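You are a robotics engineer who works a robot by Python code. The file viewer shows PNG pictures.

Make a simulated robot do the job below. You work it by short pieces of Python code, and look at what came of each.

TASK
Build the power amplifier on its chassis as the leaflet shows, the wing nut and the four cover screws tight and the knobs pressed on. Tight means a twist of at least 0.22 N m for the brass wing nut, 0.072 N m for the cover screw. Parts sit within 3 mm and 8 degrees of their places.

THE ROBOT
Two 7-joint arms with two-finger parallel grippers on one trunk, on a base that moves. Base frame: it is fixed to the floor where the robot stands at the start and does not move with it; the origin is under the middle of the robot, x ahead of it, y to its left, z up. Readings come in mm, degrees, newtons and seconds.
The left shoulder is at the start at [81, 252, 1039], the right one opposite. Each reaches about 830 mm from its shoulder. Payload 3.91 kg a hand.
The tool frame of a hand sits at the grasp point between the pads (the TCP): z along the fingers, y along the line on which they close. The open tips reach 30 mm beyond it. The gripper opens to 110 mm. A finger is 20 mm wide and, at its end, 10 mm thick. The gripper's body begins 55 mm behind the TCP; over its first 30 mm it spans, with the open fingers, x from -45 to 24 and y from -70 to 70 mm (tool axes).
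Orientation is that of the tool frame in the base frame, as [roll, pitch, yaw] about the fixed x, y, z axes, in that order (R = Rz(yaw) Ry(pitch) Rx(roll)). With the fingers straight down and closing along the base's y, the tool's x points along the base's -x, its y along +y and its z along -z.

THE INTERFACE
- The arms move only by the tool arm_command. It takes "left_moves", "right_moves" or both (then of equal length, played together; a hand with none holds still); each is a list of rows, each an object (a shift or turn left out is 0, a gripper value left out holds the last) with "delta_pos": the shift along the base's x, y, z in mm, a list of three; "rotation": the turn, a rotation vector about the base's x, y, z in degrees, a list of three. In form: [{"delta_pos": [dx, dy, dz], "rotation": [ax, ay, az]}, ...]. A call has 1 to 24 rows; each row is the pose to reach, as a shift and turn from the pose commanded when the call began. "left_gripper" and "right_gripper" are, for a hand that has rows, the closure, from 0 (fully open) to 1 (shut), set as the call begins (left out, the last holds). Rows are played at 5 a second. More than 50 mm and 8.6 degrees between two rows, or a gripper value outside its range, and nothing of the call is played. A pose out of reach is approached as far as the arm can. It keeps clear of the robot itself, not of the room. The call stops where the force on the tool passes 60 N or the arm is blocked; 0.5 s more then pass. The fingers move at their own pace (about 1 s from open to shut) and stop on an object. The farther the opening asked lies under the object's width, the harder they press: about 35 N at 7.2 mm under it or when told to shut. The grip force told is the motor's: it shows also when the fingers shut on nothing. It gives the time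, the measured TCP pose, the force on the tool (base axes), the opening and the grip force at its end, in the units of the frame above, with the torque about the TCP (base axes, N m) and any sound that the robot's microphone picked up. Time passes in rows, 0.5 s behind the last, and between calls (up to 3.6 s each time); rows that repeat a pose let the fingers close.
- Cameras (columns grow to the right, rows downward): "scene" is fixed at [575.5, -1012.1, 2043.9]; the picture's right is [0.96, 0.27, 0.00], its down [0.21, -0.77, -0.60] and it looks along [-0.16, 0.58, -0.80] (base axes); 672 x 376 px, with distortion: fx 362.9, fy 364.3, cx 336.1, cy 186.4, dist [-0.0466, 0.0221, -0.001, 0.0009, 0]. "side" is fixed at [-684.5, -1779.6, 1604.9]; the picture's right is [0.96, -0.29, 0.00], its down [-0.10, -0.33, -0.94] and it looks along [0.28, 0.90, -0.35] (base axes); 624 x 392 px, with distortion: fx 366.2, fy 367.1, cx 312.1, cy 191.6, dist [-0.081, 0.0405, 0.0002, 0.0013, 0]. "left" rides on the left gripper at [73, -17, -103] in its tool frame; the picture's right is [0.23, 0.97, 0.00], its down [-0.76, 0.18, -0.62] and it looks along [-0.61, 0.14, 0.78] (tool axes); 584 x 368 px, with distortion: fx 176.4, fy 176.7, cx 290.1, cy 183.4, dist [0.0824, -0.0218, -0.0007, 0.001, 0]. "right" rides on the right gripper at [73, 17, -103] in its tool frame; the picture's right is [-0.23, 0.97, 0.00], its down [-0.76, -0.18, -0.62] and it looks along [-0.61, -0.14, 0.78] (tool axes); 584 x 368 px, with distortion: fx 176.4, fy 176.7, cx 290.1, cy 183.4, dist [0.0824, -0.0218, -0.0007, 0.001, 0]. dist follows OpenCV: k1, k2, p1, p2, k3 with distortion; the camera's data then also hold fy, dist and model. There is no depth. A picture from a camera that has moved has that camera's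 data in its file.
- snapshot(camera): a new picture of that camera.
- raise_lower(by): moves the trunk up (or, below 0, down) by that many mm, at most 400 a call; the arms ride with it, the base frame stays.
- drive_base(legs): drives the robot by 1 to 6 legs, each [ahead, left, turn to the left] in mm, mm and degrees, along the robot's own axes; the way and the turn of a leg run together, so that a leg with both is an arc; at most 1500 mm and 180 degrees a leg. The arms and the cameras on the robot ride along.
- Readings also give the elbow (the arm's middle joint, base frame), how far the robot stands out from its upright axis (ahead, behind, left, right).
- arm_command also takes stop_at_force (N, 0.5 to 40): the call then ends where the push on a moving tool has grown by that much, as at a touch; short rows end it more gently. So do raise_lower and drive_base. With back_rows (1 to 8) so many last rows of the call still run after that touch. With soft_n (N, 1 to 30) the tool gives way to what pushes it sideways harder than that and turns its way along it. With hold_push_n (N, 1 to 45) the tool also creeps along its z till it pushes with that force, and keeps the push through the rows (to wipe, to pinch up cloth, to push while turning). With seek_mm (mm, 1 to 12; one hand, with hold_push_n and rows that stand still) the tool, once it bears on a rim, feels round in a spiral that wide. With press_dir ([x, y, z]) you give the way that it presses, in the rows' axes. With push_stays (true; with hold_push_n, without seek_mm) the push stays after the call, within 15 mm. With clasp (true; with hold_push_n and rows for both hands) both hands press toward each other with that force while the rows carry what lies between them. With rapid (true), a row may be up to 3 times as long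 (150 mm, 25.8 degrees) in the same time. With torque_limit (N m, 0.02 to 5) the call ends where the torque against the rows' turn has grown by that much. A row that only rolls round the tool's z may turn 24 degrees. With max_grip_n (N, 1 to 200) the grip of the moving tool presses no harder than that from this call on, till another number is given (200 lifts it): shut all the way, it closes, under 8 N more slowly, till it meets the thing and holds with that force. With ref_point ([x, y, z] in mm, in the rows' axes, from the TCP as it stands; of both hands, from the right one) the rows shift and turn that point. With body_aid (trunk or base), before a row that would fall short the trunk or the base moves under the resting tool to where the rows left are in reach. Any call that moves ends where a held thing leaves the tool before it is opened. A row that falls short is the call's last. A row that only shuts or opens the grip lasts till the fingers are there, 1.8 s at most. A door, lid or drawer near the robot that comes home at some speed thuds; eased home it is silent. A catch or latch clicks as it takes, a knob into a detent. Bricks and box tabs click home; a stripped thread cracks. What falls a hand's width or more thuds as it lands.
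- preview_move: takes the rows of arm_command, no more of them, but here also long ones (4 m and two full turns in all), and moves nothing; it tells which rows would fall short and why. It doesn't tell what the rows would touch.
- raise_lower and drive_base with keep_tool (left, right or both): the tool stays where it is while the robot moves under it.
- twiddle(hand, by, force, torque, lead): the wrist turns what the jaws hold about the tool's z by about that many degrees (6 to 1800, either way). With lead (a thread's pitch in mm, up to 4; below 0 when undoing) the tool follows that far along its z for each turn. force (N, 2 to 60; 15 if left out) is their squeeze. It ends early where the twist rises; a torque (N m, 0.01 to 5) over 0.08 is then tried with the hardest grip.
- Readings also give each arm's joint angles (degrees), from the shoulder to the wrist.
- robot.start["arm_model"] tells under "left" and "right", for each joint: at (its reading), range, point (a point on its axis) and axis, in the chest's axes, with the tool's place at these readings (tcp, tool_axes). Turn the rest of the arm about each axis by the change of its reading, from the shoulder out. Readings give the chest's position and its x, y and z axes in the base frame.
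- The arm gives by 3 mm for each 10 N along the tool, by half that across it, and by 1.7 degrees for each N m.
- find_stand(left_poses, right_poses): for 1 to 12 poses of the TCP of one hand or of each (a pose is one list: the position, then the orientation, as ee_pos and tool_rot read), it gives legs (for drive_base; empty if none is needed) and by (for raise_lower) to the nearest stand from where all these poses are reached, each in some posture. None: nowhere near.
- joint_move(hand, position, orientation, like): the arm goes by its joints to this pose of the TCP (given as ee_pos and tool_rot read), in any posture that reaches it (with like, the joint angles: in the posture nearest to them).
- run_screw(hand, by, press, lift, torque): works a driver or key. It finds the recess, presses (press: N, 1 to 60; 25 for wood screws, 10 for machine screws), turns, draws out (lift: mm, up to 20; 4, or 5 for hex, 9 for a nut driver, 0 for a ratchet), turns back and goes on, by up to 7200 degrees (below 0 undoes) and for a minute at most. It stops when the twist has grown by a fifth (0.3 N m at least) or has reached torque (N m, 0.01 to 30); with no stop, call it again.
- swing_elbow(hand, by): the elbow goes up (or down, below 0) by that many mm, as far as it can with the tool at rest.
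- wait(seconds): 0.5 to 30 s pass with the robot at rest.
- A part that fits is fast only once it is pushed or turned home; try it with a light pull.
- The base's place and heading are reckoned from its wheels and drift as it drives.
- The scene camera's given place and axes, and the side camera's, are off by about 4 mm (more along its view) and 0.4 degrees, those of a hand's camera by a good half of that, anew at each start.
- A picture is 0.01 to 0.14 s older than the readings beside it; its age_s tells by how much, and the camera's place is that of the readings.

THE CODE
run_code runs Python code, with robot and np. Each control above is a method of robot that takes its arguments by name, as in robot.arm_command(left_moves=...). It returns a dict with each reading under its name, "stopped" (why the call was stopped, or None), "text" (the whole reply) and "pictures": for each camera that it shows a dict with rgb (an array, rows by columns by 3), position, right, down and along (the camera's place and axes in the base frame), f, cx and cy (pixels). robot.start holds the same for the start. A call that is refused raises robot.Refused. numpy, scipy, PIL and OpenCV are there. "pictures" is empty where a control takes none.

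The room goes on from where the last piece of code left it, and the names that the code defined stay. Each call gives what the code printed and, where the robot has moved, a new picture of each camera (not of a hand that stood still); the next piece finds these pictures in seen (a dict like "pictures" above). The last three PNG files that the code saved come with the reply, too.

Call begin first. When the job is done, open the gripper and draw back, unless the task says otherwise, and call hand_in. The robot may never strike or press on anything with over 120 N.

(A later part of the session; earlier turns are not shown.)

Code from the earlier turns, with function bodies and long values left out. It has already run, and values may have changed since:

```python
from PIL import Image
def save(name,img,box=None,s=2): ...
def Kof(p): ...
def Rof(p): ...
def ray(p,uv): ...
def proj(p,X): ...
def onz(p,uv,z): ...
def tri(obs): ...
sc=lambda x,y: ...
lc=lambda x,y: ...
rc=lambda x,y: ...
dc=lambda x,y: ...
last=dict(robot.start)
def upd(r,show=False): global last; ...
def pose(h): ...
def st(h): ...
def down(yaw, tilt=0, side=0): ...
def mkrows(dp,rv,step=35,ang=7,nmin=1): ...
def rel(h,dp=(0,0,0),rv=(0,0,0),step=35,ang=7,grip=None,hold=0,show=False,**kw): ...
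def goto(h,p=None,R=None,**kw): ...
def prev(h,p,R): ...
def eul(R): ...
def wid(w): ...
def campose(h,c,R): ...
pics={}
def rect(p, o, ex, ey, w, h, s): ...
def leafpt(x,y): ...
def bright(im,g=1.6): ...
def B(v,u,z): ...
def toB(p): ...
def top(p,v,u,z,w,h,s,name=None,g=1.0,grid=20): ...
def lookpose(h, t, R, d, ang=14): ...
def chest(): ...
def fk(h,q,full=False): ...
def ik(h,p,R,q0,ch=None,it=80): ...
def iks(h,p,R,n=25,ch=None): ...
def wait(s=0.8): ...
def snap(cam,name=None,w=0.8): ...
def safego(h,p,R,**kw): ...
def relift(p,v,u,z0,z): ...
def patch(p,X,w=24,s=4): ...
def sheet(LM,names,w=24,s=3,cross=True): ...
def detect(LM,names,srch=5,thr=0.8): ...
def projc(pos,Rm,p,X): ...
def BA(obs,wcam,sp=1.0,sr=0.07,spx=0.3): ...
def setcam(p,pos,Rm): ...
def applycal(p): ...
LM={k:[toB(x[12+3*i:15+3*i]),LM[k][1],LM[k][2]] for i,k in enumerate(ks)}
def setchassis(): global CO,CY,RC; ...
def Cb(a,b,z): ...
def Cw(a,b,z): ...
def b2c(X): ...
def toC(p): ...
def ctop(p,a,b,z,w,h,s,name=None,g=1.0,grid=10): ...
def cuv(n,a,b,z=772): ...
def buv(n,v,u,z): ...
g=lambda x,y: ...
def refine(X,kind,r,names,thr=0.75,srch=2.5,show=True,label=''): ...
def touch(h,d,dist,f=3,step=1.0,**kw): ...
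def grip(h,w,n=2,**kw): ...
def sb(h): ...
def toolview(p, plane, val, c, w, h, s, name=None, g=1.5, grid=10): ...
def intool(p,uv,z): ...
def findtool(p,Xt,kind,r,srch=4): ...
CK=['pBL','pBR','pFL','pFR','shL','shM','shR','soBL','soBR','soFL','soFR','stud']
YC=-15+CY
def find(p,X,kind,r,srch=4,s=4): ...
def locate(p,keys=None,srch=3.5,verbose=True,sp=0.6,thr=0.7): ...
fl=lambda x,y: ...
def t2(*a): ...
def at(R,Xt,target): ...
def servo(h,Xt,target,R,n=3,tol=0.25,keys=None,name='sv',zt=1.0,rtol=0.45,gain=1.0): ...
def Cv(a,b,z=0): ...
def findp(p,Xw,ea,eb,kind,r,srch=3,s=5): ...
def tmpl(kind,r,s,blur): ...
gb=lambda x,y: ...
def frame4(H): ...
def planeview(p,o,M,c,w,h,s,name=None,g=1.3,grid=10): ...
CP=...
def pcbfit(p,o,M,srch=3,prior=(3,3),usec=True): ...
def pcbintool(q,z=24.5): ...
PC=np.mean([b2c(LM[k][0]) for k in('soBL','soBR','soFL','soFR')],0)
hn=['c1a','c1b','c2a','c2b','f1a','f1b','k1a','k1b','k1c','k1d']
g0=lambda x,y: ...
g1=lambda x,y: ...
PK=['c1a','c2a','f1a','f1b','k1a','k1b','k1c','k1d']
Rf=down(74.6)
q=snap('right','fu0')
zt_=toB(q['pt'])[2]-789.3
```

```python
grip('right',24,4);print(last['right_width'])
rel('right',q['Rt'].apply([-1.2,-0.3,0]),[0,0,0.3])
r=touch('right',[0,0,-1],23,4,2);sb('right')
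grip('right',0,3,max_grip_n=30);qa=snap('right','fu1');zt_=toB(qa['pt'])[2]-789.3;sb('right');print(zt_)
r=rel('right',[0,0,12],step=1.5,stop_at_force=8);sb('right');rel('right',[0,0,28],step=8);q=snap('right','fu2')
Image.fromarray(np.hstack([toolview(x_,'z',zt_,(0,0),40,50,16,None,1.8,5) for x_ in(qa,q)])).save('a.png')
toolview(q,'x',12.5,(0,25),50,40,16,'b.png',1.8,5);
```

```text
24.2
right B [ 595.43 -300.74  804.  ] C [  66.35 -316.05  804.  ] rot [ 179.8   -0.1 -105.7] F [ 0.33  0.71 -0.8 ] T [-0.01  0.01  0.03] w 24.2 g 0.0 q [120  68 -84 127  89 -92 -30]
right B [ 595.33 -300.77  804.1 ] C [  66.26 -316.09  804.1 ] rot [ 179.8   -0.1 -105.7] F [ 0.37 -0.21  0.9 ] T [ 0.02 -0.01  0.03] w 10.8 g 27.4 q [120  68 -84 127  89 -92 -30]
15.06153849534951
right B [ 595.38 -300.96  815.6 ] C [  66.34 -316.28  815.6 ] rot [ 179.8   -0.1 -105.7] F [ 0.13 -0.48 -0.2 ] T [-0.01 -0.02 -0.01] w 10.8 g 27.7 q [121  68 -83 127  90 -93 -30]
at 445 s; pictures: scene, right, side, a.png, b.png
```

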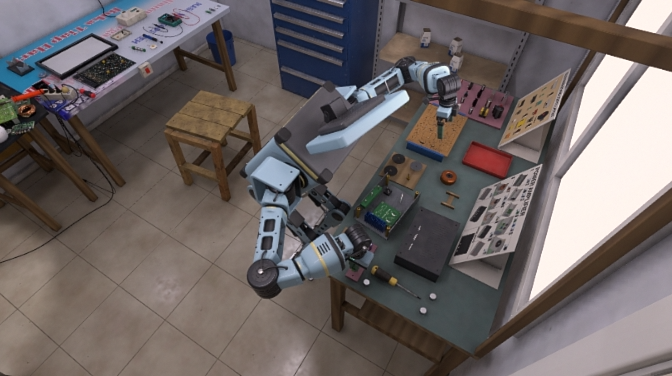

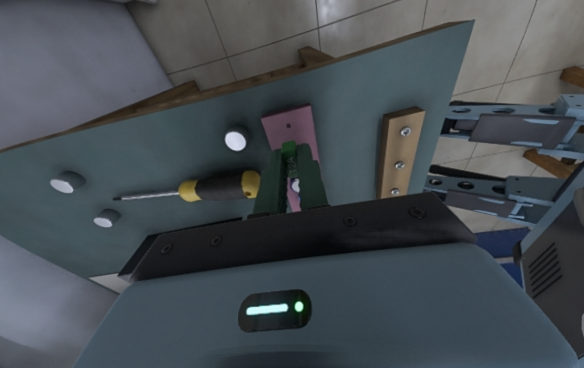

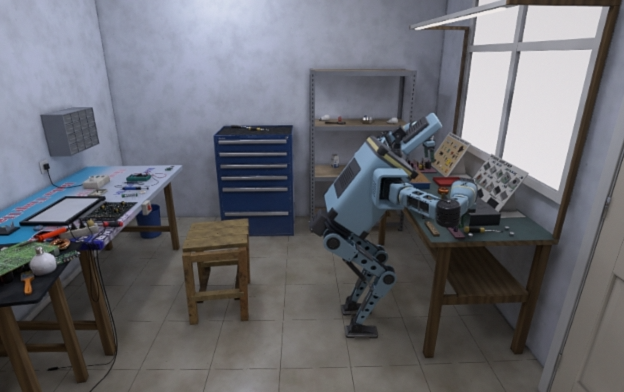

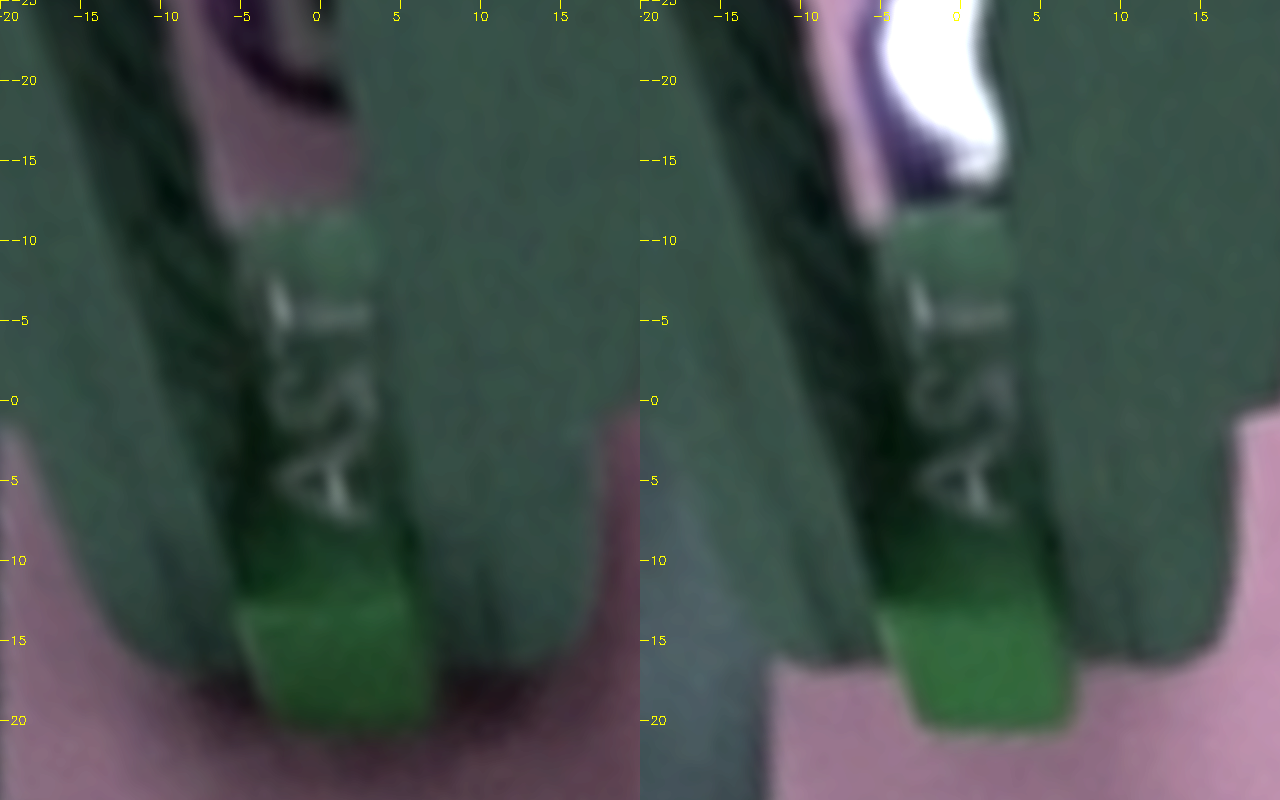

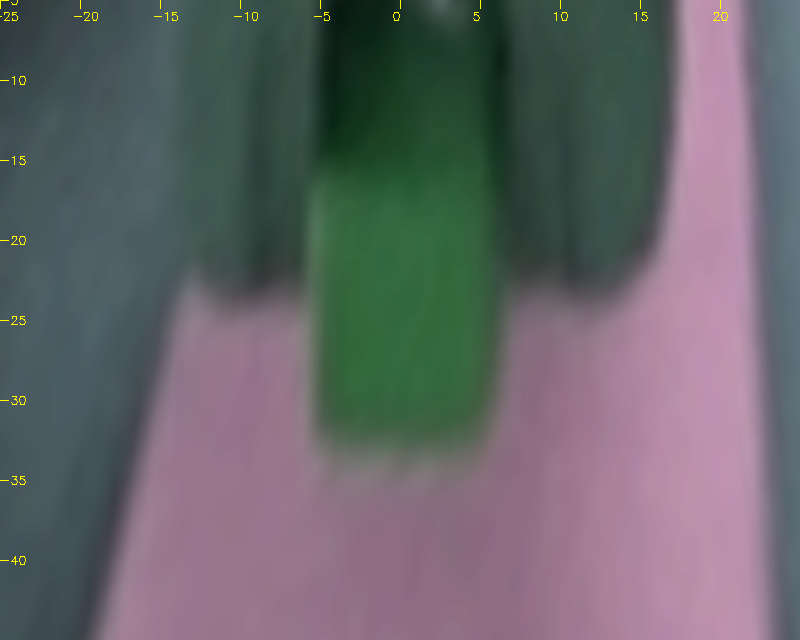

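```python
K3=CK+PK+['h1','h2','h3','h4','h5']
Rc=down(YC+90);Xf=[0.3,0.25,33.2];ZB=781.4
goto('right',B(594,-290,910),Rf);goto('right',at(Rc,Xf,Cw(-10,-9.35,875)),Rc)
goto('right',at(Rc,Xf,Cw(-10,-9.35,815)),Rc,step=15)
q=servo('right',Xf,Cw(-10,-9.35,810),Rc,1,keys=K3,tol=0.5)
rel('right',[0,0,-18],step=5)
q=servo('right',Xf,Cw(-10,-9.35,ZB+8.5),Rc,4,keys=K3,tol=0.3,gain=0.8)
r=touch('right',[0,0,-1],10,3,0.5);sb('right')
def where(h,Xt,keys=None):
    q=snap(h,'wh');locate(q,keys or K3);c=toC(q['pt']+q['Rt'].apply(Xt));print('AT',c);return q,c
q,c=where('right',Xf);save('a.png',bright(q['rgb'],1.5),(190,70,390,230),6)
```

```text
located ['pBR', 'shL', 'shM', 'shR', 'c1a', 'c2a', 'f1b', 'k1b', 'k1d', 'h2', 'h3'] [-0.54 -1.39  0.27] res px 0.41
 err C [-0.6   1.63 -4.72] rot [ 0.17 -0.16  0.08]
located ['pBR', 'shM', 'shR', 'c1a', 'c2a', 'f1b', 'h2', 'h3'] [-0.85 -0.78 -0.33] res px 0.28
 err C [-0.44 -0.34  0.41] rot [ 0.22 -0.15  0.1 ]
located ['pBR', 'shM', 'shR', 'c1a', 'c2a', 'k1b', 'k1c', 'k1d', 'h2'] [-0.61 -0.77  0.22] res px 0.39
 err C [ 0.16  0.46 -2.23] rot [ 0.19 -0.23  0.08]
located ['pBR', 'shM', 'shR', 'c2a', 'f1b', 'k1c', 'k1d', 'h2'] [-0.15  0.09  1.07] res px 0.3
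 err C [-0.38 -0.69 -0.67] rot [ 0.18 -0.23  0.09]
located ['pBR', 'shM', 'shR', 'c1a', 'c2a', 'k1a', 'k1c', 'k1d', 'h2'] [-0.45 -0.58  0.13] res px 0.35
 err C [0.38 0.   0.37] rot [ 0.18 -0.24  0.09]
located ['pBR', 'shM', 'shR', 'c1a', 'c2a', 'k1a', 'k1c', 'k1d', 'h2'] [-0.43 -0.5   0.07] res px 0.32
 err C [ 0.39 -0.05  0.36] rot [ 0.19 -0.24  0.09]
located ['pBR', 'shM', 'shR', 'c1a', 'c2a', 'f1b', 'k1c', 'k1d', 'h2'] [-1.08 -0.46 -0.15] res px 0.3
 err C [-0.37 -0.7  -0.65] rot [ 0.2  -0.23  0.09]
STOPPED: stopped in row 14 (right hand): the force on the tool changed by as much as was asked; the commanded pose now lies on the row's line, as far along as the tool got
right B [566.05  15.22 818.9 ] C [ -8.61  -7.71 818.9 ] rot [ 179.7   -0.2 -113.2] F [ 0.26  0.17 -0.2 ] T [ 0.02 -0.03  0.01] w 10.8 g 27.6 q [127  12 -90 112  92 -90  18]
located ['pBR', 'shM', 'shR', 'c1a', 'c2a', 'k1c', 'k1d', 'h2'] [-0.69 -0.54 -0.73] res px 0.3
AT [ -9.89  -9.04 784.92]
at 461 s; pictures: scene, right, side, a.png
```

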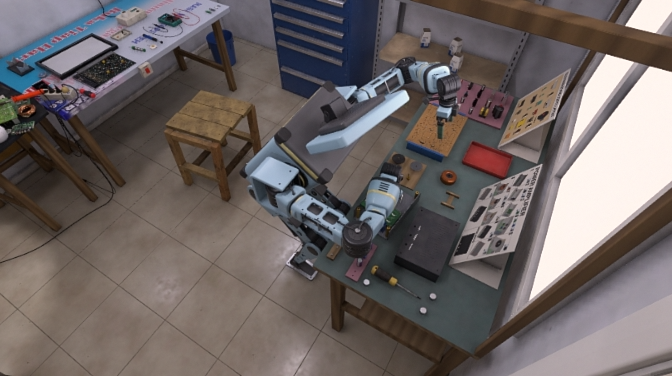

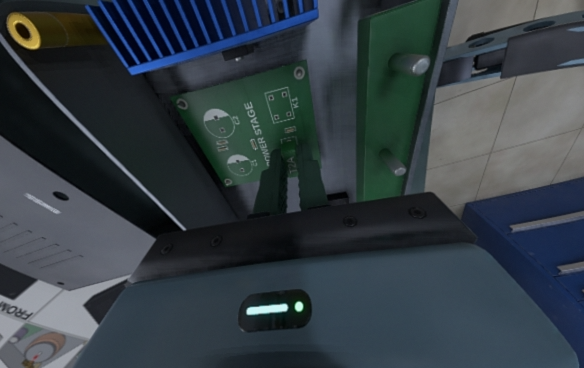

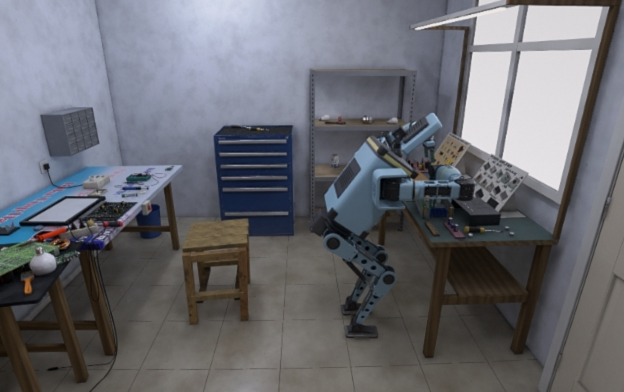

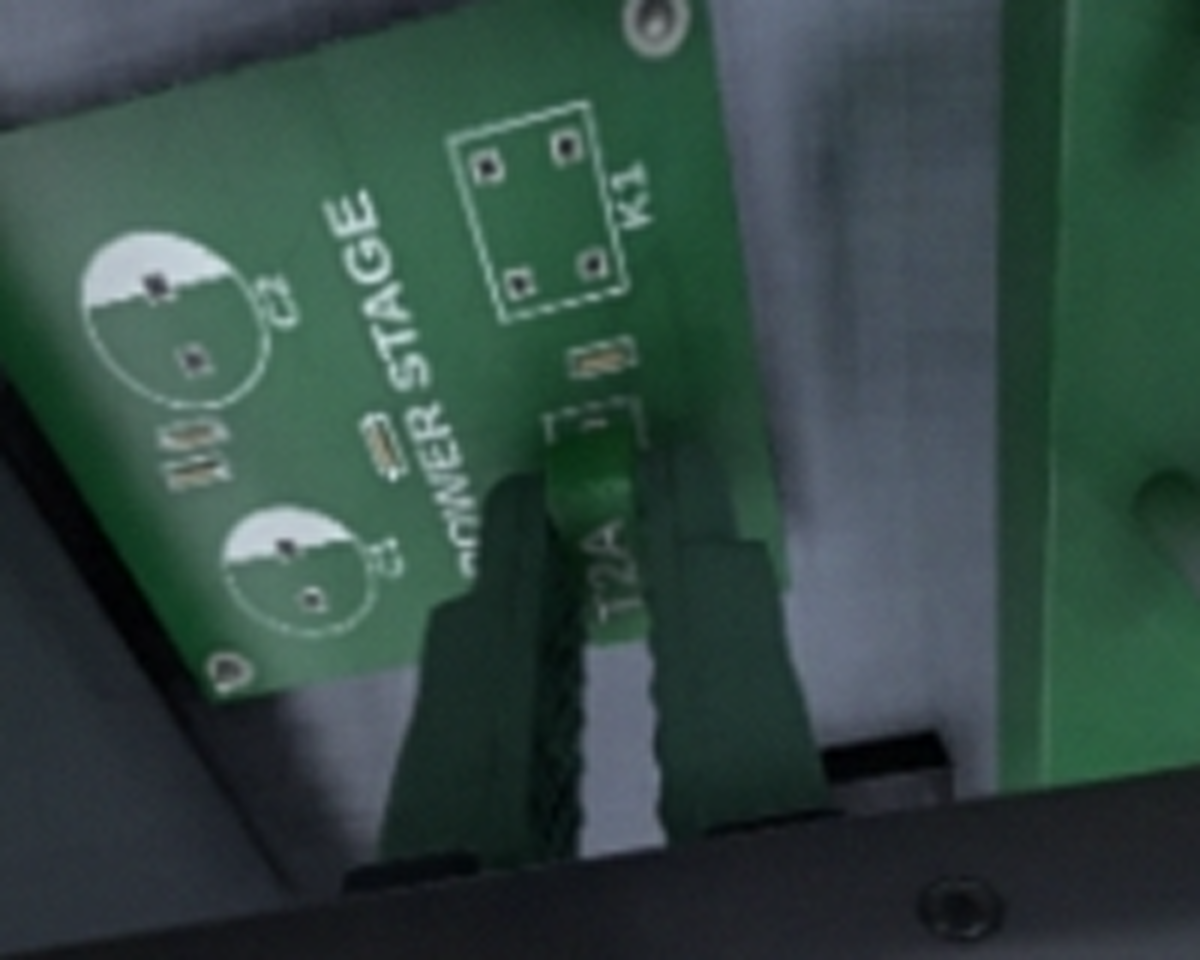

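```python
r=touch('right',[0,0,-1],7,9,0.5);sb('right');q,c=where('right',Xf)
```

```text
>> heard: snap
right B [565.69  16.16 812.3 ] C [ -9.1   -6.83 812.3 ] rot [ 179.7   -0.1 -113.2] F [-1.01  1.07  5.6 ] T [-0.    0.01  0.03] w 10.8 g 27.5 q [127  12 -90 112  91 -89  18]
located ['shM', 'shR', 'c1a', 'c2a', 'k1b', 'k1c', 'k1d', 'h2'] [-0.56 -1.23  1.38] res px 0.27
AT [ -9.93  -9.02 780.5 ]
at 465 s; pictures: scene, right, side
```

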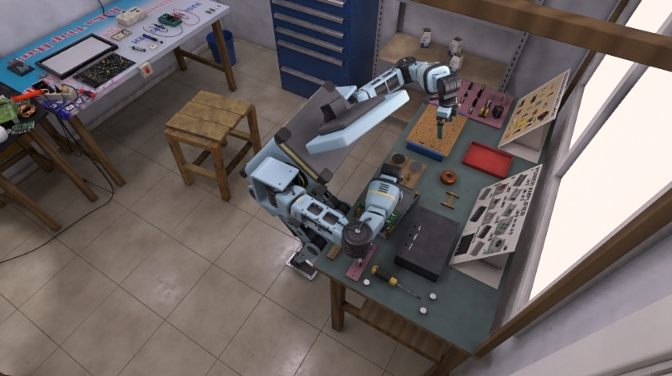

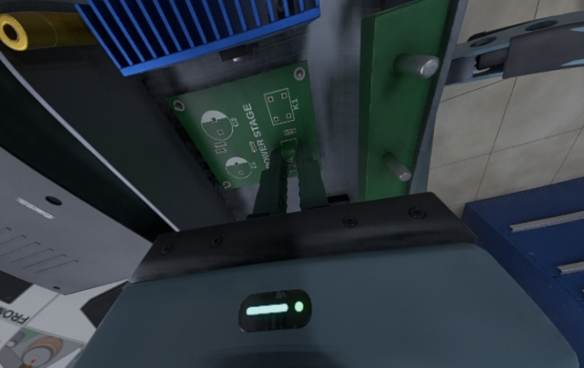

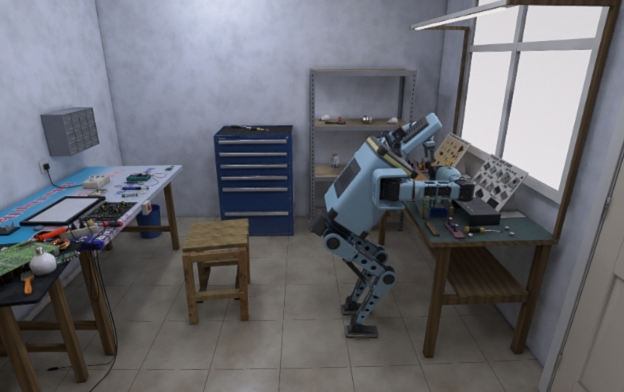

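```python
rel('right',[0,0,1]);grip('right',22,3);rel('right',[0,0,30],step=8);rel('right',[0,0,65])
for k in('f1a','f1b'): K3.remove(k);LM.pop(k)
goto('right',B(595.5,-220.7,905),Rf,grip=wid(28));goto('right',B(595.5,-220.7,828),Rf,step=20)
q=snap('right','re0');zt_=toB(q['pt'])[2]-789.2;print(toB(q['pt']),zt_);sb('right')
toolview(q,'z',zt_,(0,0),50,50,16,'a.png',1.8,5);
```

```text
[ 596.28 -222.2   828.06] 38.85578568757842
right B [ 596.53 -222.18  827.9 ] C [  56.03 -238.16  827.9 ] rot [ 179.6    0.1 -105.2] F [-0.62 -0.37 -0.5 ] T [0.01 0.   0.03] w 27.7 g 0.1 q [123  54 -84 127  92 -94 -17]
at 473 s; pictures: scene, right, side, a.png
```

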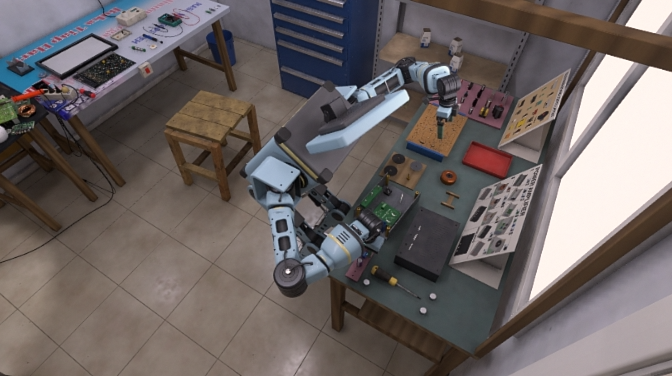

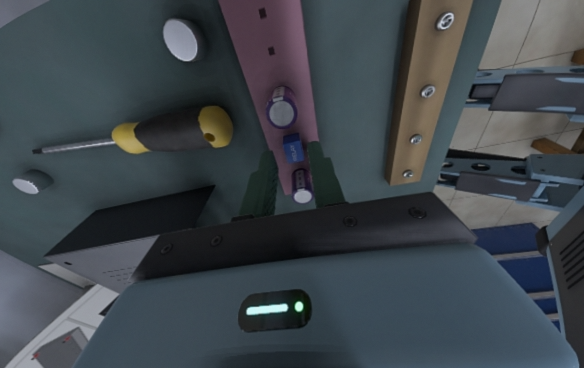

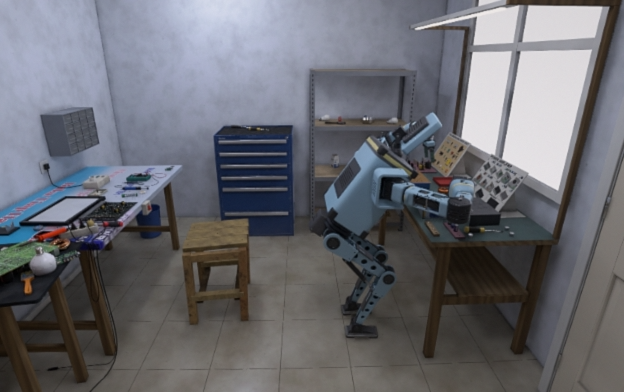

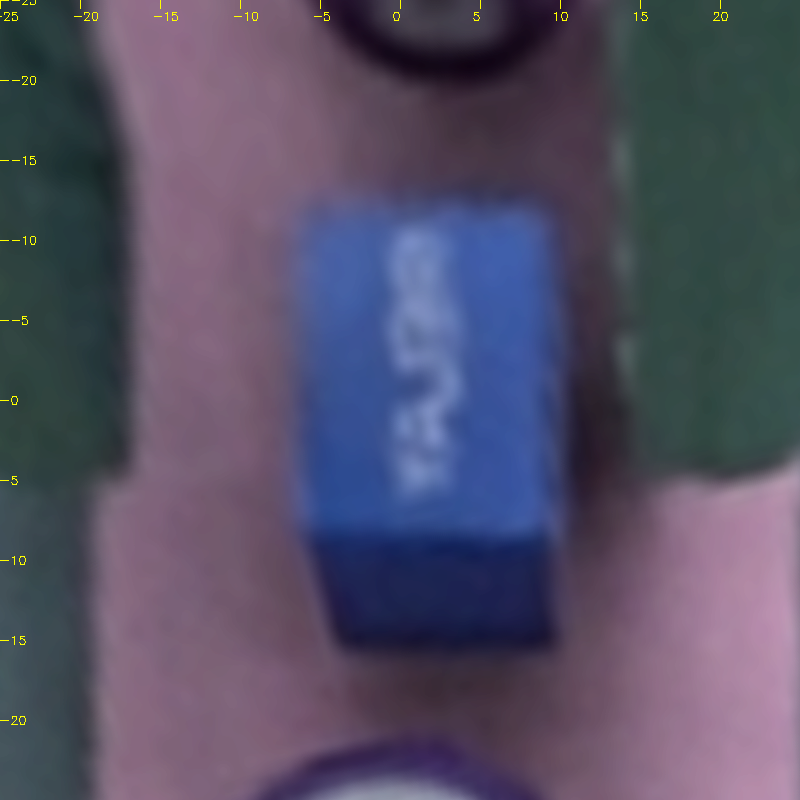

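```python
rel('right',q['Rt'].apply([-2.0,1.5,0]))
r=touch('right',[0,0,-1],23,4,2);sb('right')
grip('right',0,3,max_grip_n=30);qa=snap('right','re1');zt_=toB(qa['pt'])[2]-789.2;sb('right');print(zt_)
r=rel('right',[0,0,12],step=1.5,stop_at_force=8);sb('right');rel('right',[0,0,45],step=8);q=snap('right','re2')
Image.fromarray(np.hstack([toolview(x_,'z',zt_,(0,0),40,50,16,None,1.8,5) for x_ in(qa,q)])).save('a.png')
```

```text
right B [ 596.96 -218.75  805.7 ] C [  55.96 -234.71  805.7 ] rot [ 179.6    0.1 -105.2] F [ 0.3  -0.33  0.  ] T [ 0.02 -0.    0.  ] w 27.7 g 0.1 q [120  54 -85 127  88 -93 -17]
right B [ 597.05 -218.72  805.6 ] C [  56.05 -234.67  805.6 ] rot [ 179.6    0.1 -105.2] F [-1.17  0.51  0.1 ] T [-0.04  0.05  0.  ] w 14.8 g 29.6 q [120  54 -85 127  88 -93 -17]
16.491561534210177
right B [ 596.93 -218.65  818.7 ] C [  55.92 -234.62  818.7 ] rot [ 179.6    0.1 -105.2] F [-0.7  -0.08 -0.2 ] T [ 0.01 -0.01  0.02] w 14.8 g 28.5 q [122  54 -84 127  90 -94 -17]
at 483 s; pictures: scene, right, side, a.png
```

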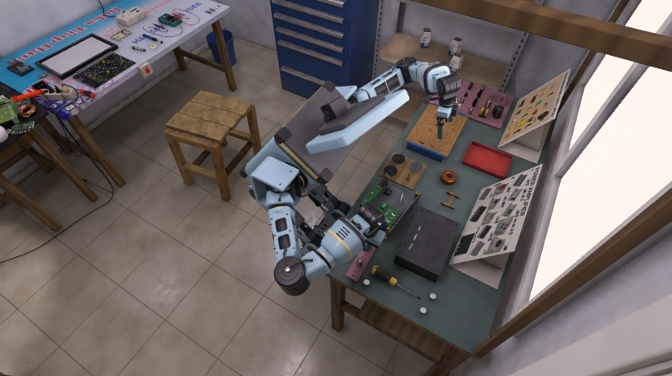

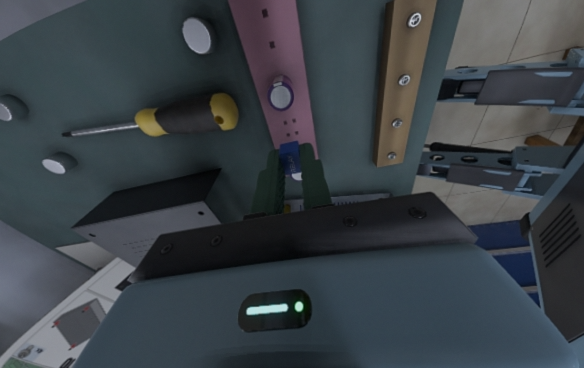

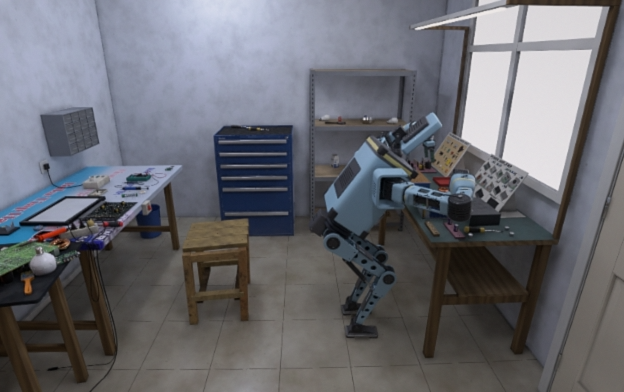

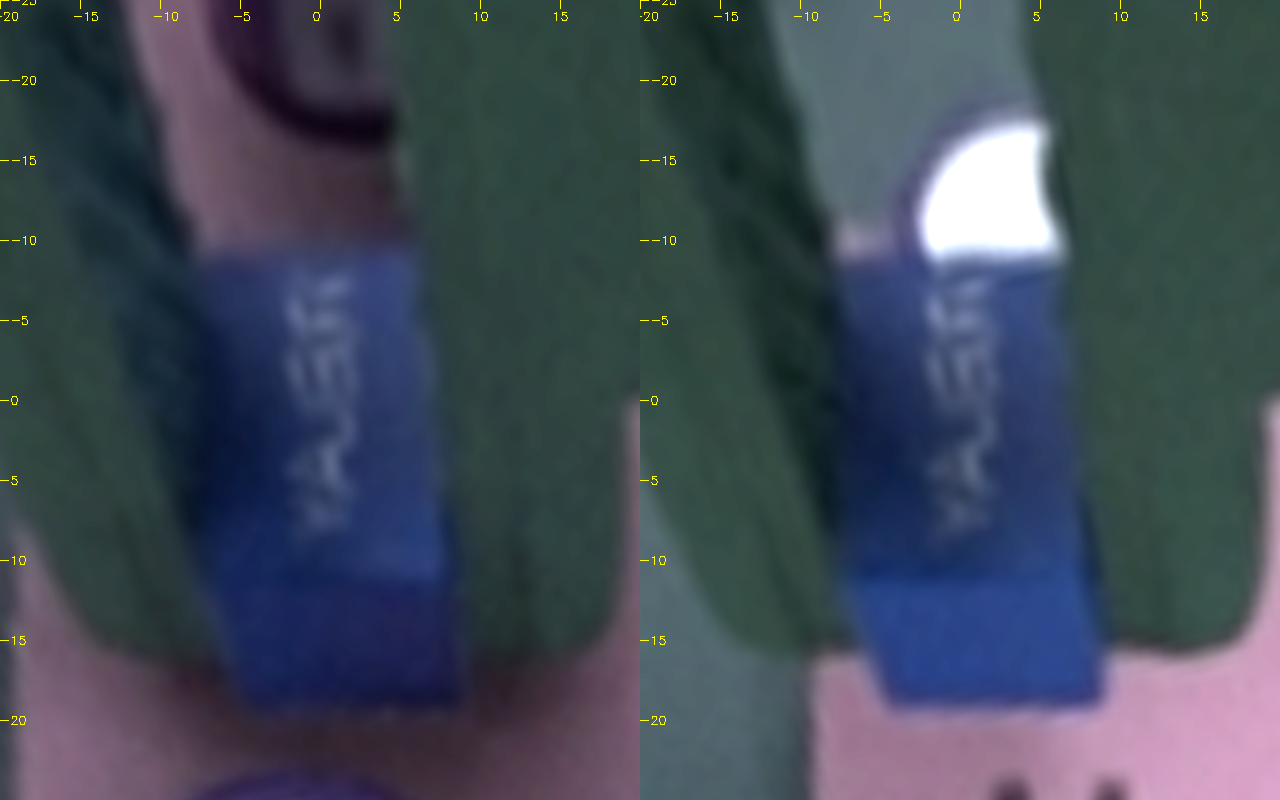

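```python
def insert(Xt,a,b):
    p,_=pose('right');goto('right',[p[0],p[1],915],None);goto('right',at(Rc,Xt,Cw(a,b,878)),Rc)
    goto('right',at(Rc,Xt,Cw(a,b,825)),Rc,step=15)
    q=servo('right',Xt,Cw(a,b,820),Rc,1,keys=K3,tol=0.5)
    rel('right',[0,0,-29],step=5,stop_at_force=4)
    q=servo('right',Xt,Cw(a,b,ZB+7.5),Rc,4,keys=K3,tol=0.35,gain=0.7,zt=1.5)
    r=touch('right',[0,0,-1],9,3,0.5);sb('right');return where('right',Xt)
Xr_=[1.15,0.25,34.7]
q,c=insert(Xr_,-10,-48.3)
if np.hypot(c[0]+10,c[1]+48.3)<0.8:
    r=touch('right',[0,0,-1],c[2]-ZB+3.5,10,0.5);sb('right');q,c=where('right',Xr_)
save('a.png',bright(q['rgb'],1.5),(190,70,390,230),6)
```

```text
located ['pBR', 'pFR', 'shM', 'shR', 'c2a', 'h2', 'h3', 'h4'] [-0.47  0.42  0.16] res px 0.43
 err C [ 1.58  0.69 -4.95] rot [0.12 0.4  0.19]
located ['pBR', 'pFR', 'shM', 'shR', 'c2a', 'h2', 'h3', 'h4'] [-0.74 -0.28  0.4 ] res px 0.4
 err C [-0.06  0.63 -0.44] rot [-0.35  0.08  0.23]
located ['pBR', 'pFR', 'shR', 'c2a', 'h2', 'h3'] [-0.48 -1.07  0.71] res px 0.31
 err C [-0.11 -0.01 -2.8 ] rot [-0.37  0.04  0.29]
located ['pBR', 'pFR', 'shR', 'h2', 'h3'] [-0.56  0.57  0.77] res px 0.44
 err C [-0.07 -0.01  0.19] rot [ 0.27 -0.12 -0.22]
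STOPPED: stopped in row 8 (right hand): the force on the tool changed by as much as was asked; the commanded pose now lies on the row's line, as far along as the tool got
right B [560.02 -21.8  821.2 ] C [ -9.19 -45.21 821.2 ] rot [ 179.8   -0.3 -112.8] F [ 0.42  1.15 -0.9 ] T [ 0.02  0.01 -0.03] w 14.8 g 28.6 q [128  19 -90 119  92 -90  18]
located ['pBR', 'pFR', 'shR', 'h2', 'h3'] [-0.73 -0.27  0.37] res px 0.4
AT [-10.03 -47.67 786.87]
  >> heard: snap
right B [560.05 -21.89 815.7 ] C [ -9.15 -45.3  815.7 ] rot [ 179.6   -0.2 -112.9] F [-2.17  2.32  5.2 ] T [ 0.04  0.09 -0.03] w 14.8 g 28.8 q [127  19 -90 119  92 -90  18]
located ['pBR', 'pFR', 'shR', 'h2', 'h3'] [-1.29 -0.46  0.2 ] res px 0.43
AT [-10.03 -47.71 780.96]
at 499 s; pictures: scene, right, side, a.png
```

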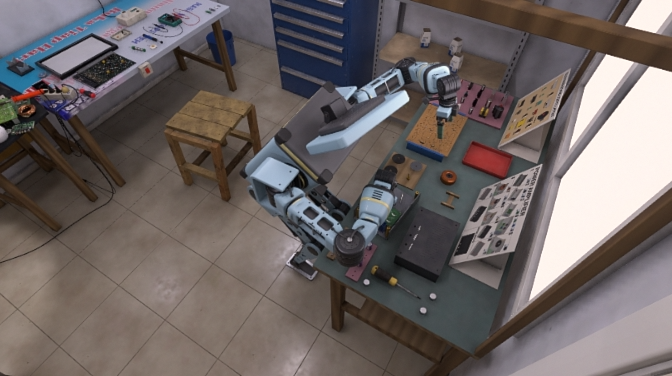

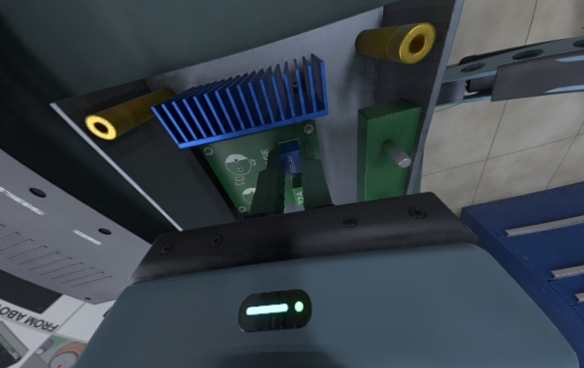

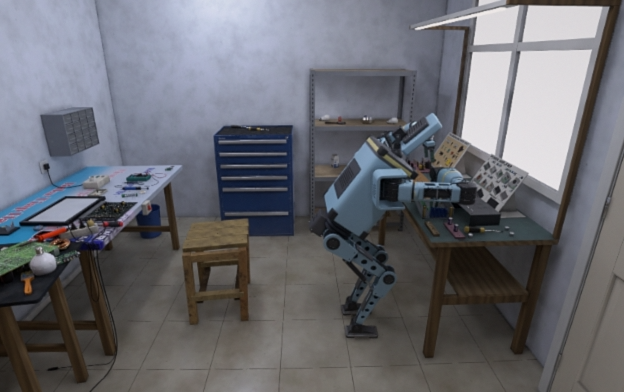

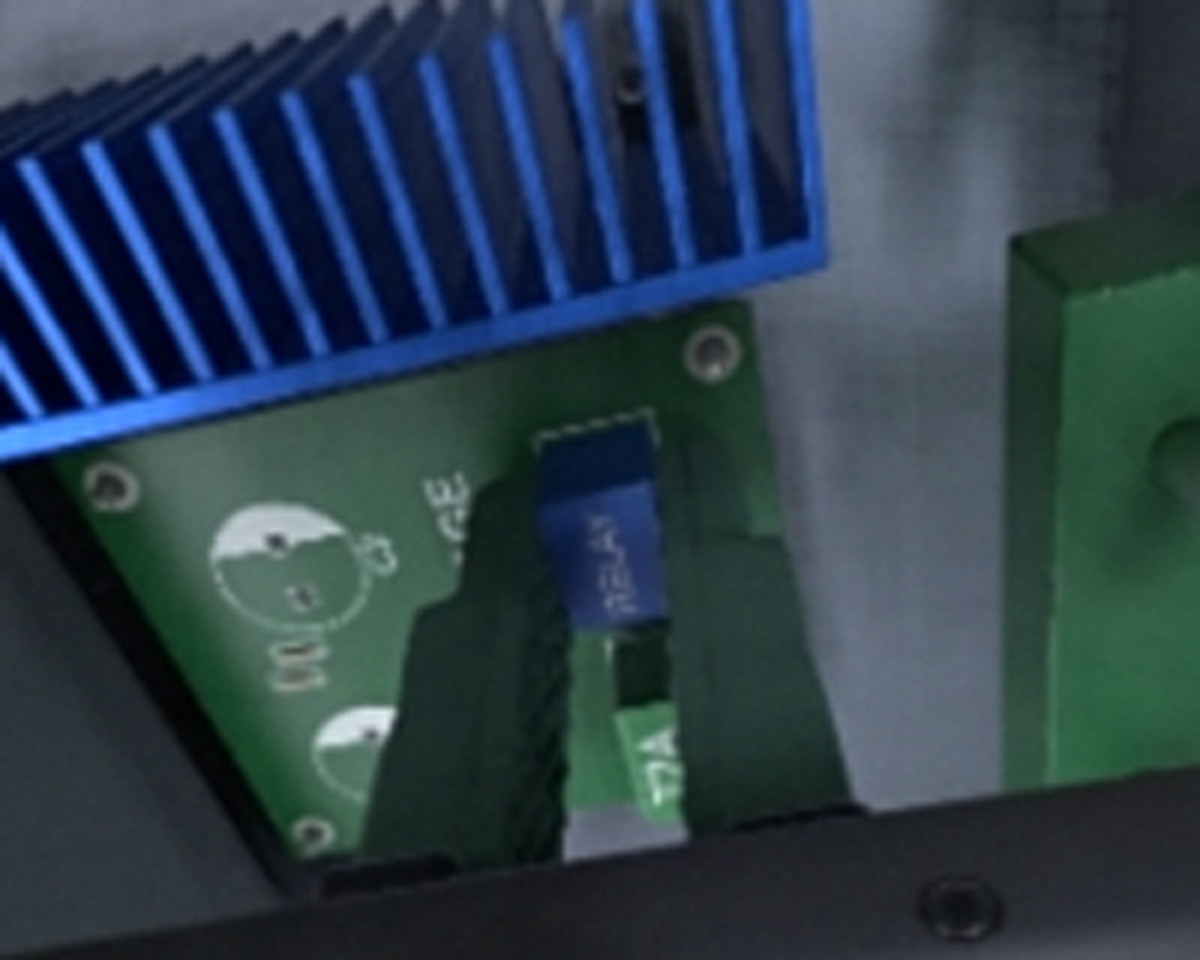

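```python
def release(w):
    rel('right',[0,0,1]);grip('right',w,3);rel('right',[0,0,38],step=8);rel('right',[0,0,60])
release(26)
for k in('k1a','k1b','k1c','k1d'): K3.remove(k);LM.pop(k)
def pickcap(v,u,tag):
    goto('right',B(v,u,915),Rf,grip=wid(33));goto('right',B(v,u,846),Rf,step=20)
    q=snap('right',tag+'0');zt_=toB(q['pt'])[2]-806.4;f=findtool(q,[0,0,zt_],'bright',8.4);print(f)
    rel('right',q['Rt'].apply([f[0][0],f[0][1]-0.25,0])+[0,0,-20],step=10)
    q=snap('right',tag+'0');zt_=toB(q['pt'])[2]-806.4;f=findtool(q,[0,0,zt_],'bright',8.4);print(f)
    r=rel('right',q['Rt'].apply([f[0][0],f[0][1]-0.25,0])+[0,0,808-toB(q['pt'])[2]],step=2,stop_at_force=4);sb('right')
    grip('right',0,3,max_grip_n=30);qa=snap('right',tag+'1');zt_=toB(qa['pt'])[2]-806.4;sb('right');print(zt_)
    r=rel('right',[0,0,12],step=1.5,stop_at_force=8);rel('right',[0,0,45],step=8);q=snap('right',tag+'2')
    print(findtool(qa,[0,0,zt_],'bright',8.4),findtool(q,[0,0,zt_],'bright',8.4))
    Image.fromarray(np.hstack([toolview(x_,'z',zt_,(0,5),40,50,16,None,1.8,5) for x_ in(qa,q)])).save('a.png')
    toolview(q,'x',10.8,(0,20),40,50,16,'b.png',1.8,5);return zt_
zc=pickcap(595.85,-180.4,'ca')
```

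```text
(array([-2.43,  0.29, 40.43]), 0.9658688306808472)
(array([ 0.33,  0.18, 20.96]), 0.9585380554199219)
right B [ 596.9  -179.11  806.5 ] C [  50.14 -195.51  806.5 ] rot [ 179.8   -0.3 -105.4] F [ 0.46  0.23 -0.3 ] T [-0.01 -0.01 -0.02] w 33.0 g 0.0 q [121  47 -85 126  89 -94 -11]
right B [ 596.92 -179.21  806.4 ] C [  50.18 -195.6   806.4 ] rot [ 179.8   -0.3 -105.4] F [ 0.32 -0.02  0.3 ] T [-0.    0.01  0.01] w 20.8 g 27.7 q [121  47 -85 126  89 -94 -10]
0.11179849675863807
(array([0.66, 0.53, 0.11]), 0.8974953889846802) (array([0.64, 0.45, 0.11]), 0.8997290134429932)
at 517 s; pictures: scene, right, side, a.png, b.png
```

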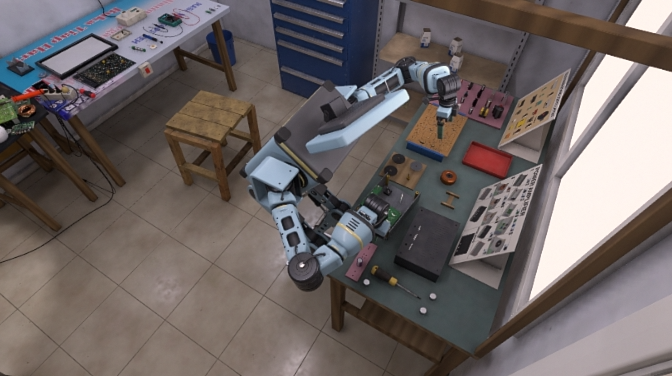

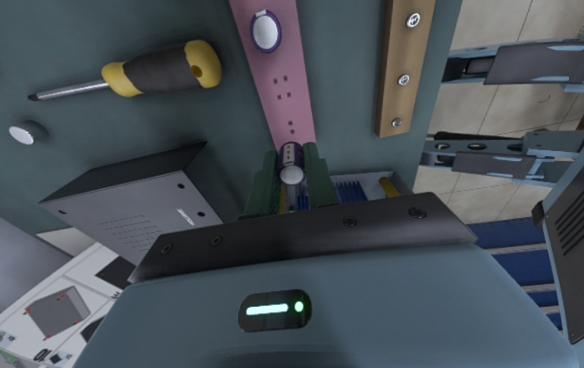

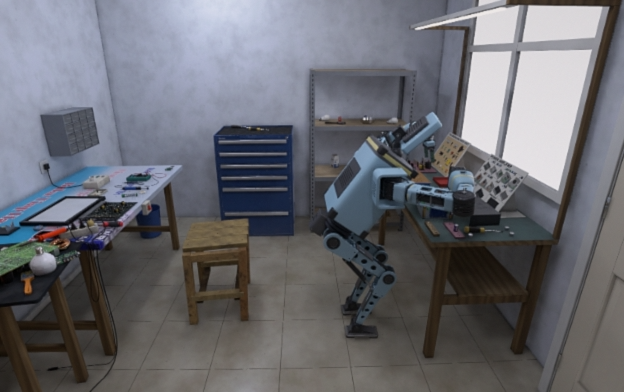

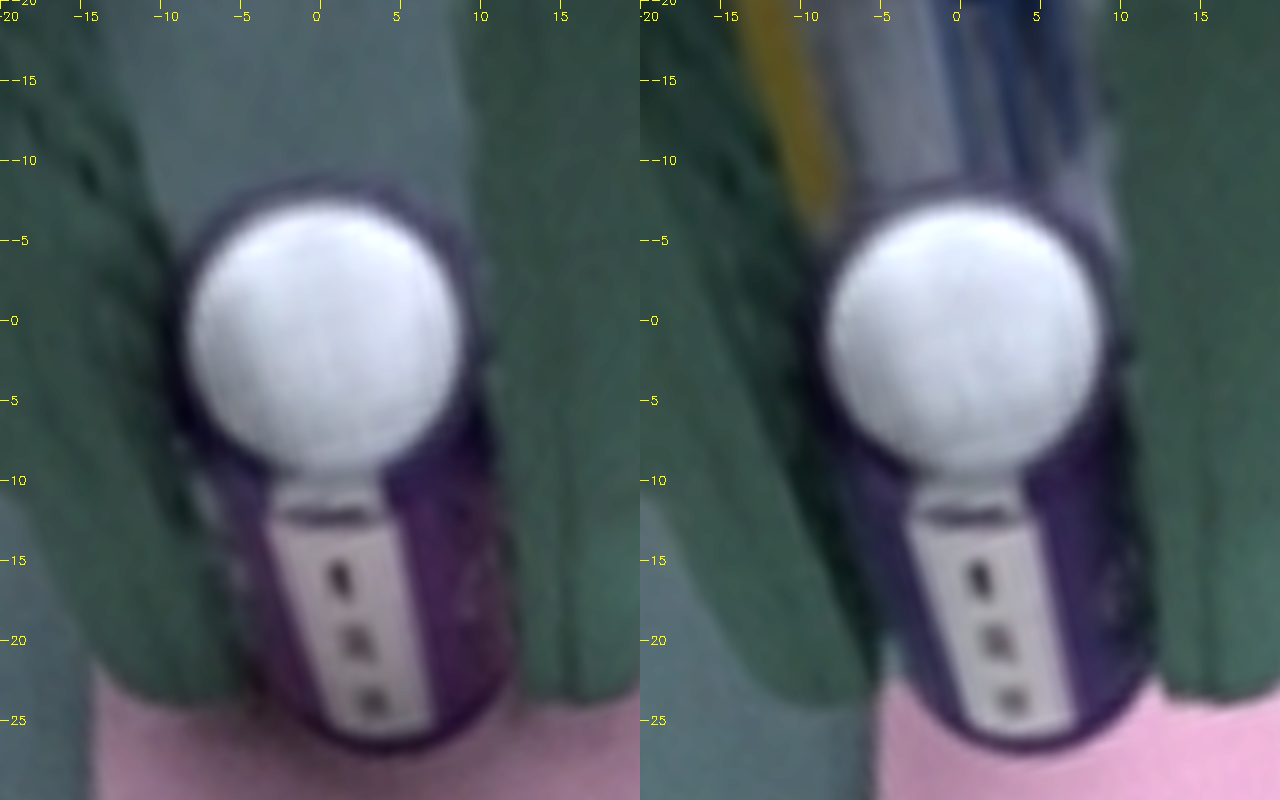

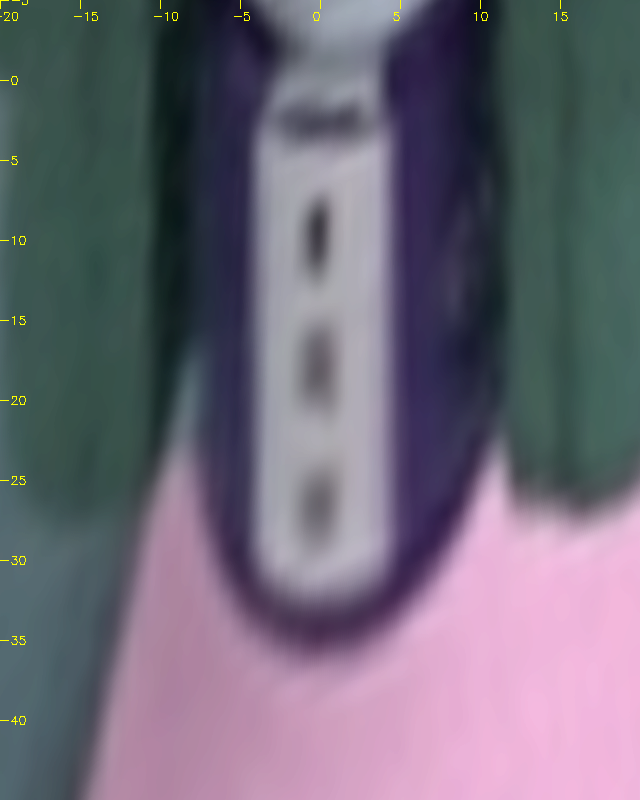

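```python
def press(Xt,a,b,q,c):
    if np.hypot(c[0]-a,c[1]-b)<0.9:
        r=touch('right',[0,0,-1],c[2]-ZB+3.5,10,0.5);sb('right');q,c=where('right',Xt)
    save('a.png',bright(q['rgb'],1.5),(190,70,390,230),6);return q,c
Xc=[0.6,0.3,35.4]
q,c=insert(Xc,41,-6.3);q,c=press(Xc,41,-6.3,q,c)
```

```text
located ['shL', 'shM', 'c1a', 'c2a', 'h1', 'h2', 'h3'] [ 0.19 -1.1  -0.23] res px 0.56
 err C [-1.56  1.2  -7.35] rot [0.02 0.26 0.17]
located ['shL', 'shM', 'c1a', 'c2a', 'h1', 'h2', 'h3'] [ 1.2  -1.08  0.12] res px 0.69
 err C [-0.11  0.67 -0.44] rot [0.01 0.27 0.14]
located ['shL', 'c2a', 'h2', 'h3'] [ 0.52 -1.03 -0.46] res px 0.47
 err C [ 0.49  0.05 -1.87] rot [0.04 0.27 0.09]
located ['shL', 'c2a', 'h2', 'h3'] [ 0.9  -0.84  0.07] res px 0.4
 err C [-0.19  0.83 -0.78] rot [-0.01  0.33  0.1 ]
located ['shL', 'c2a', 'h2', 'h3'] [-0.1  -1.06  1.56] res px 0.61
 err C [ 0.24  0.03 -0.62] rot [-0.04  0.29  0.1 ]
STOPPED: stopped in row 5 (right hand): the force on the tool changed by as much as was asked; the commanded pose now lies on the row's line, as far along as the tool got
right B [616.83  11.54 822.4 ] C [ 42.17  -3.98 822.4 ] rot [-179.8    0.1 -113.5] F [ 1.04 -1.17 -1.2 ] T [-0.02 -0.01  0.  ] w 20.8 g 26.9 q [125  13 -88 104  90 -92   9]
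located ['shL', 'c2a', 'h2', 'h3'] [-0.75 -1.    1.2 ] res px 0.46
AT [ 41.13  -6.39 788.22]
  >> heard: snap
right B [614.85  11.22 816.2 ] C [ 40.25  -4.59 816.2 ] rot [-179.7    0.1 -113.5] F [ 0.21 -1.18  5.9 ] T [-0.02 -0.01  0.01] w 20.8 g 28.1 q [124  13 -88 104  89 -92   9]
located ['c2a', 'h2', 'h3'] [ 0.35 -1.09  0.85] res px 0.22
AT [ 40.97  -6.07 781.37]
at 534 s; pictures: scene, right, side, a.png
```

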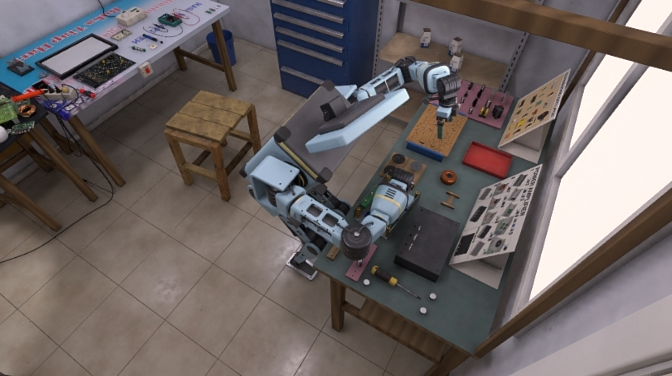

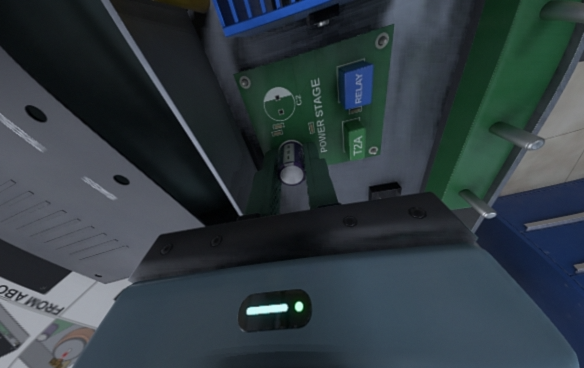

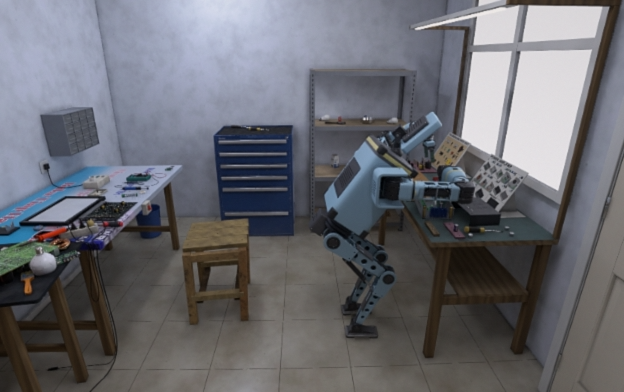

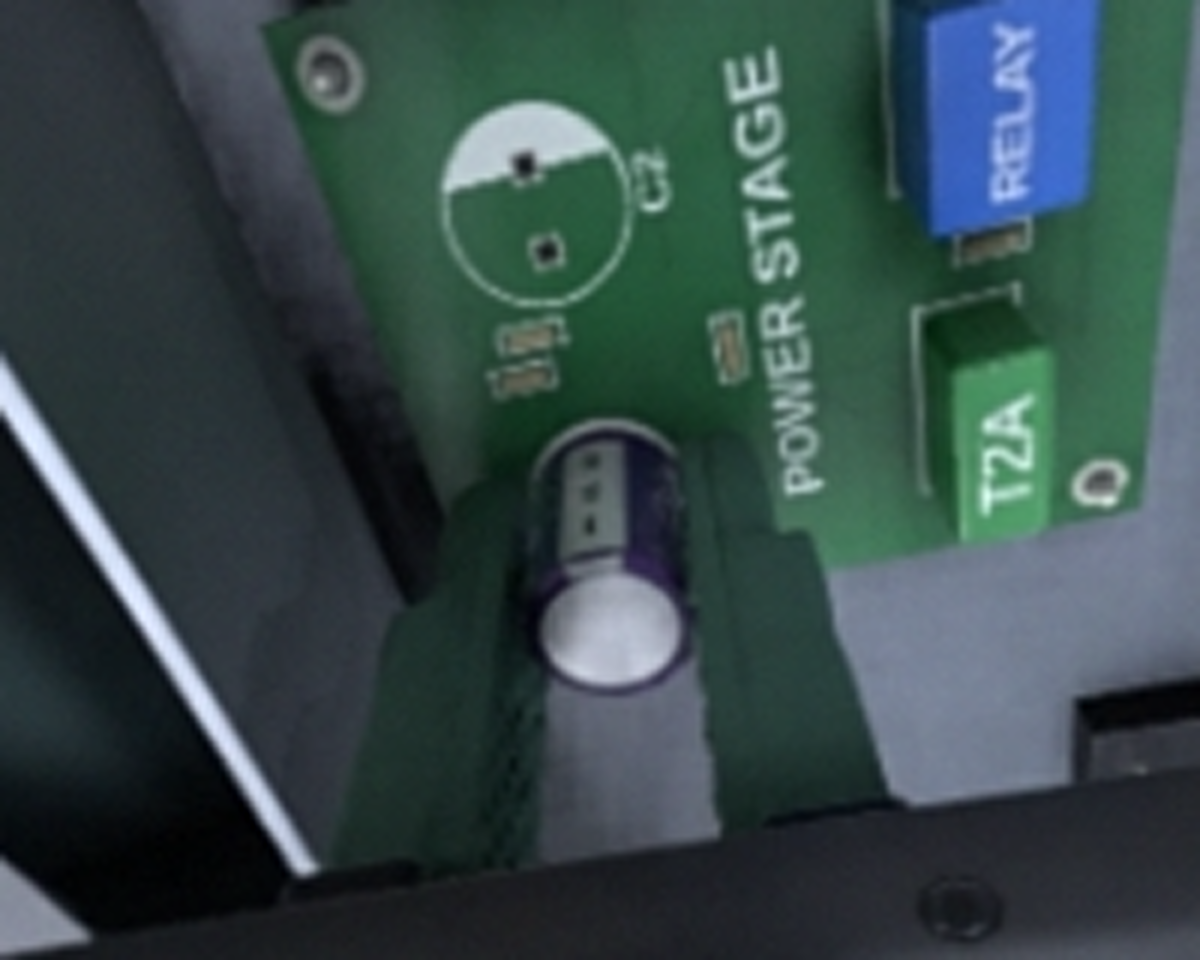

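```python
release(31);K3.remove('c1a');LM.pop('c1a')
zc=pickcap(595.5,-260.6,'cb')
```

```text
(array([-1.24,  0.26, 38.38]), 0.96764075756073)
(array([-0.77, -0.13, 19.33]), 0.9635321497917175)
right B [ 595.55 -259.09  806.8 ] C [  60.42 -274.83  806.8 ] rot [-179.6    0.1 -105.2] F [-0.17  0.26 -0.3 ] T [-0.02  0.03 -0.03] w 33.1 g 0.0 q [117  61 -81 128  87 -94 -23]
right B [ 597.53 -259.9   806.3 ] C [  62.5  -275.35  806.3 ] rot [-179.5    0.  -105.7] F [0.23 0.68 0.8 ] T [-0.01  0.03 -0.01] w 20.9 g 27.9 q [117  61 -81 128  87 -94 -23]
-0.025772791175199927
(array([ 0.11,  0.48, -0.03]), 0.8905626535415649) (array([ 0.14,  0.38, -0.03]), 0.8927386403083801)
at 553 s; pictures: scene, right, side, a.png, b.png
```

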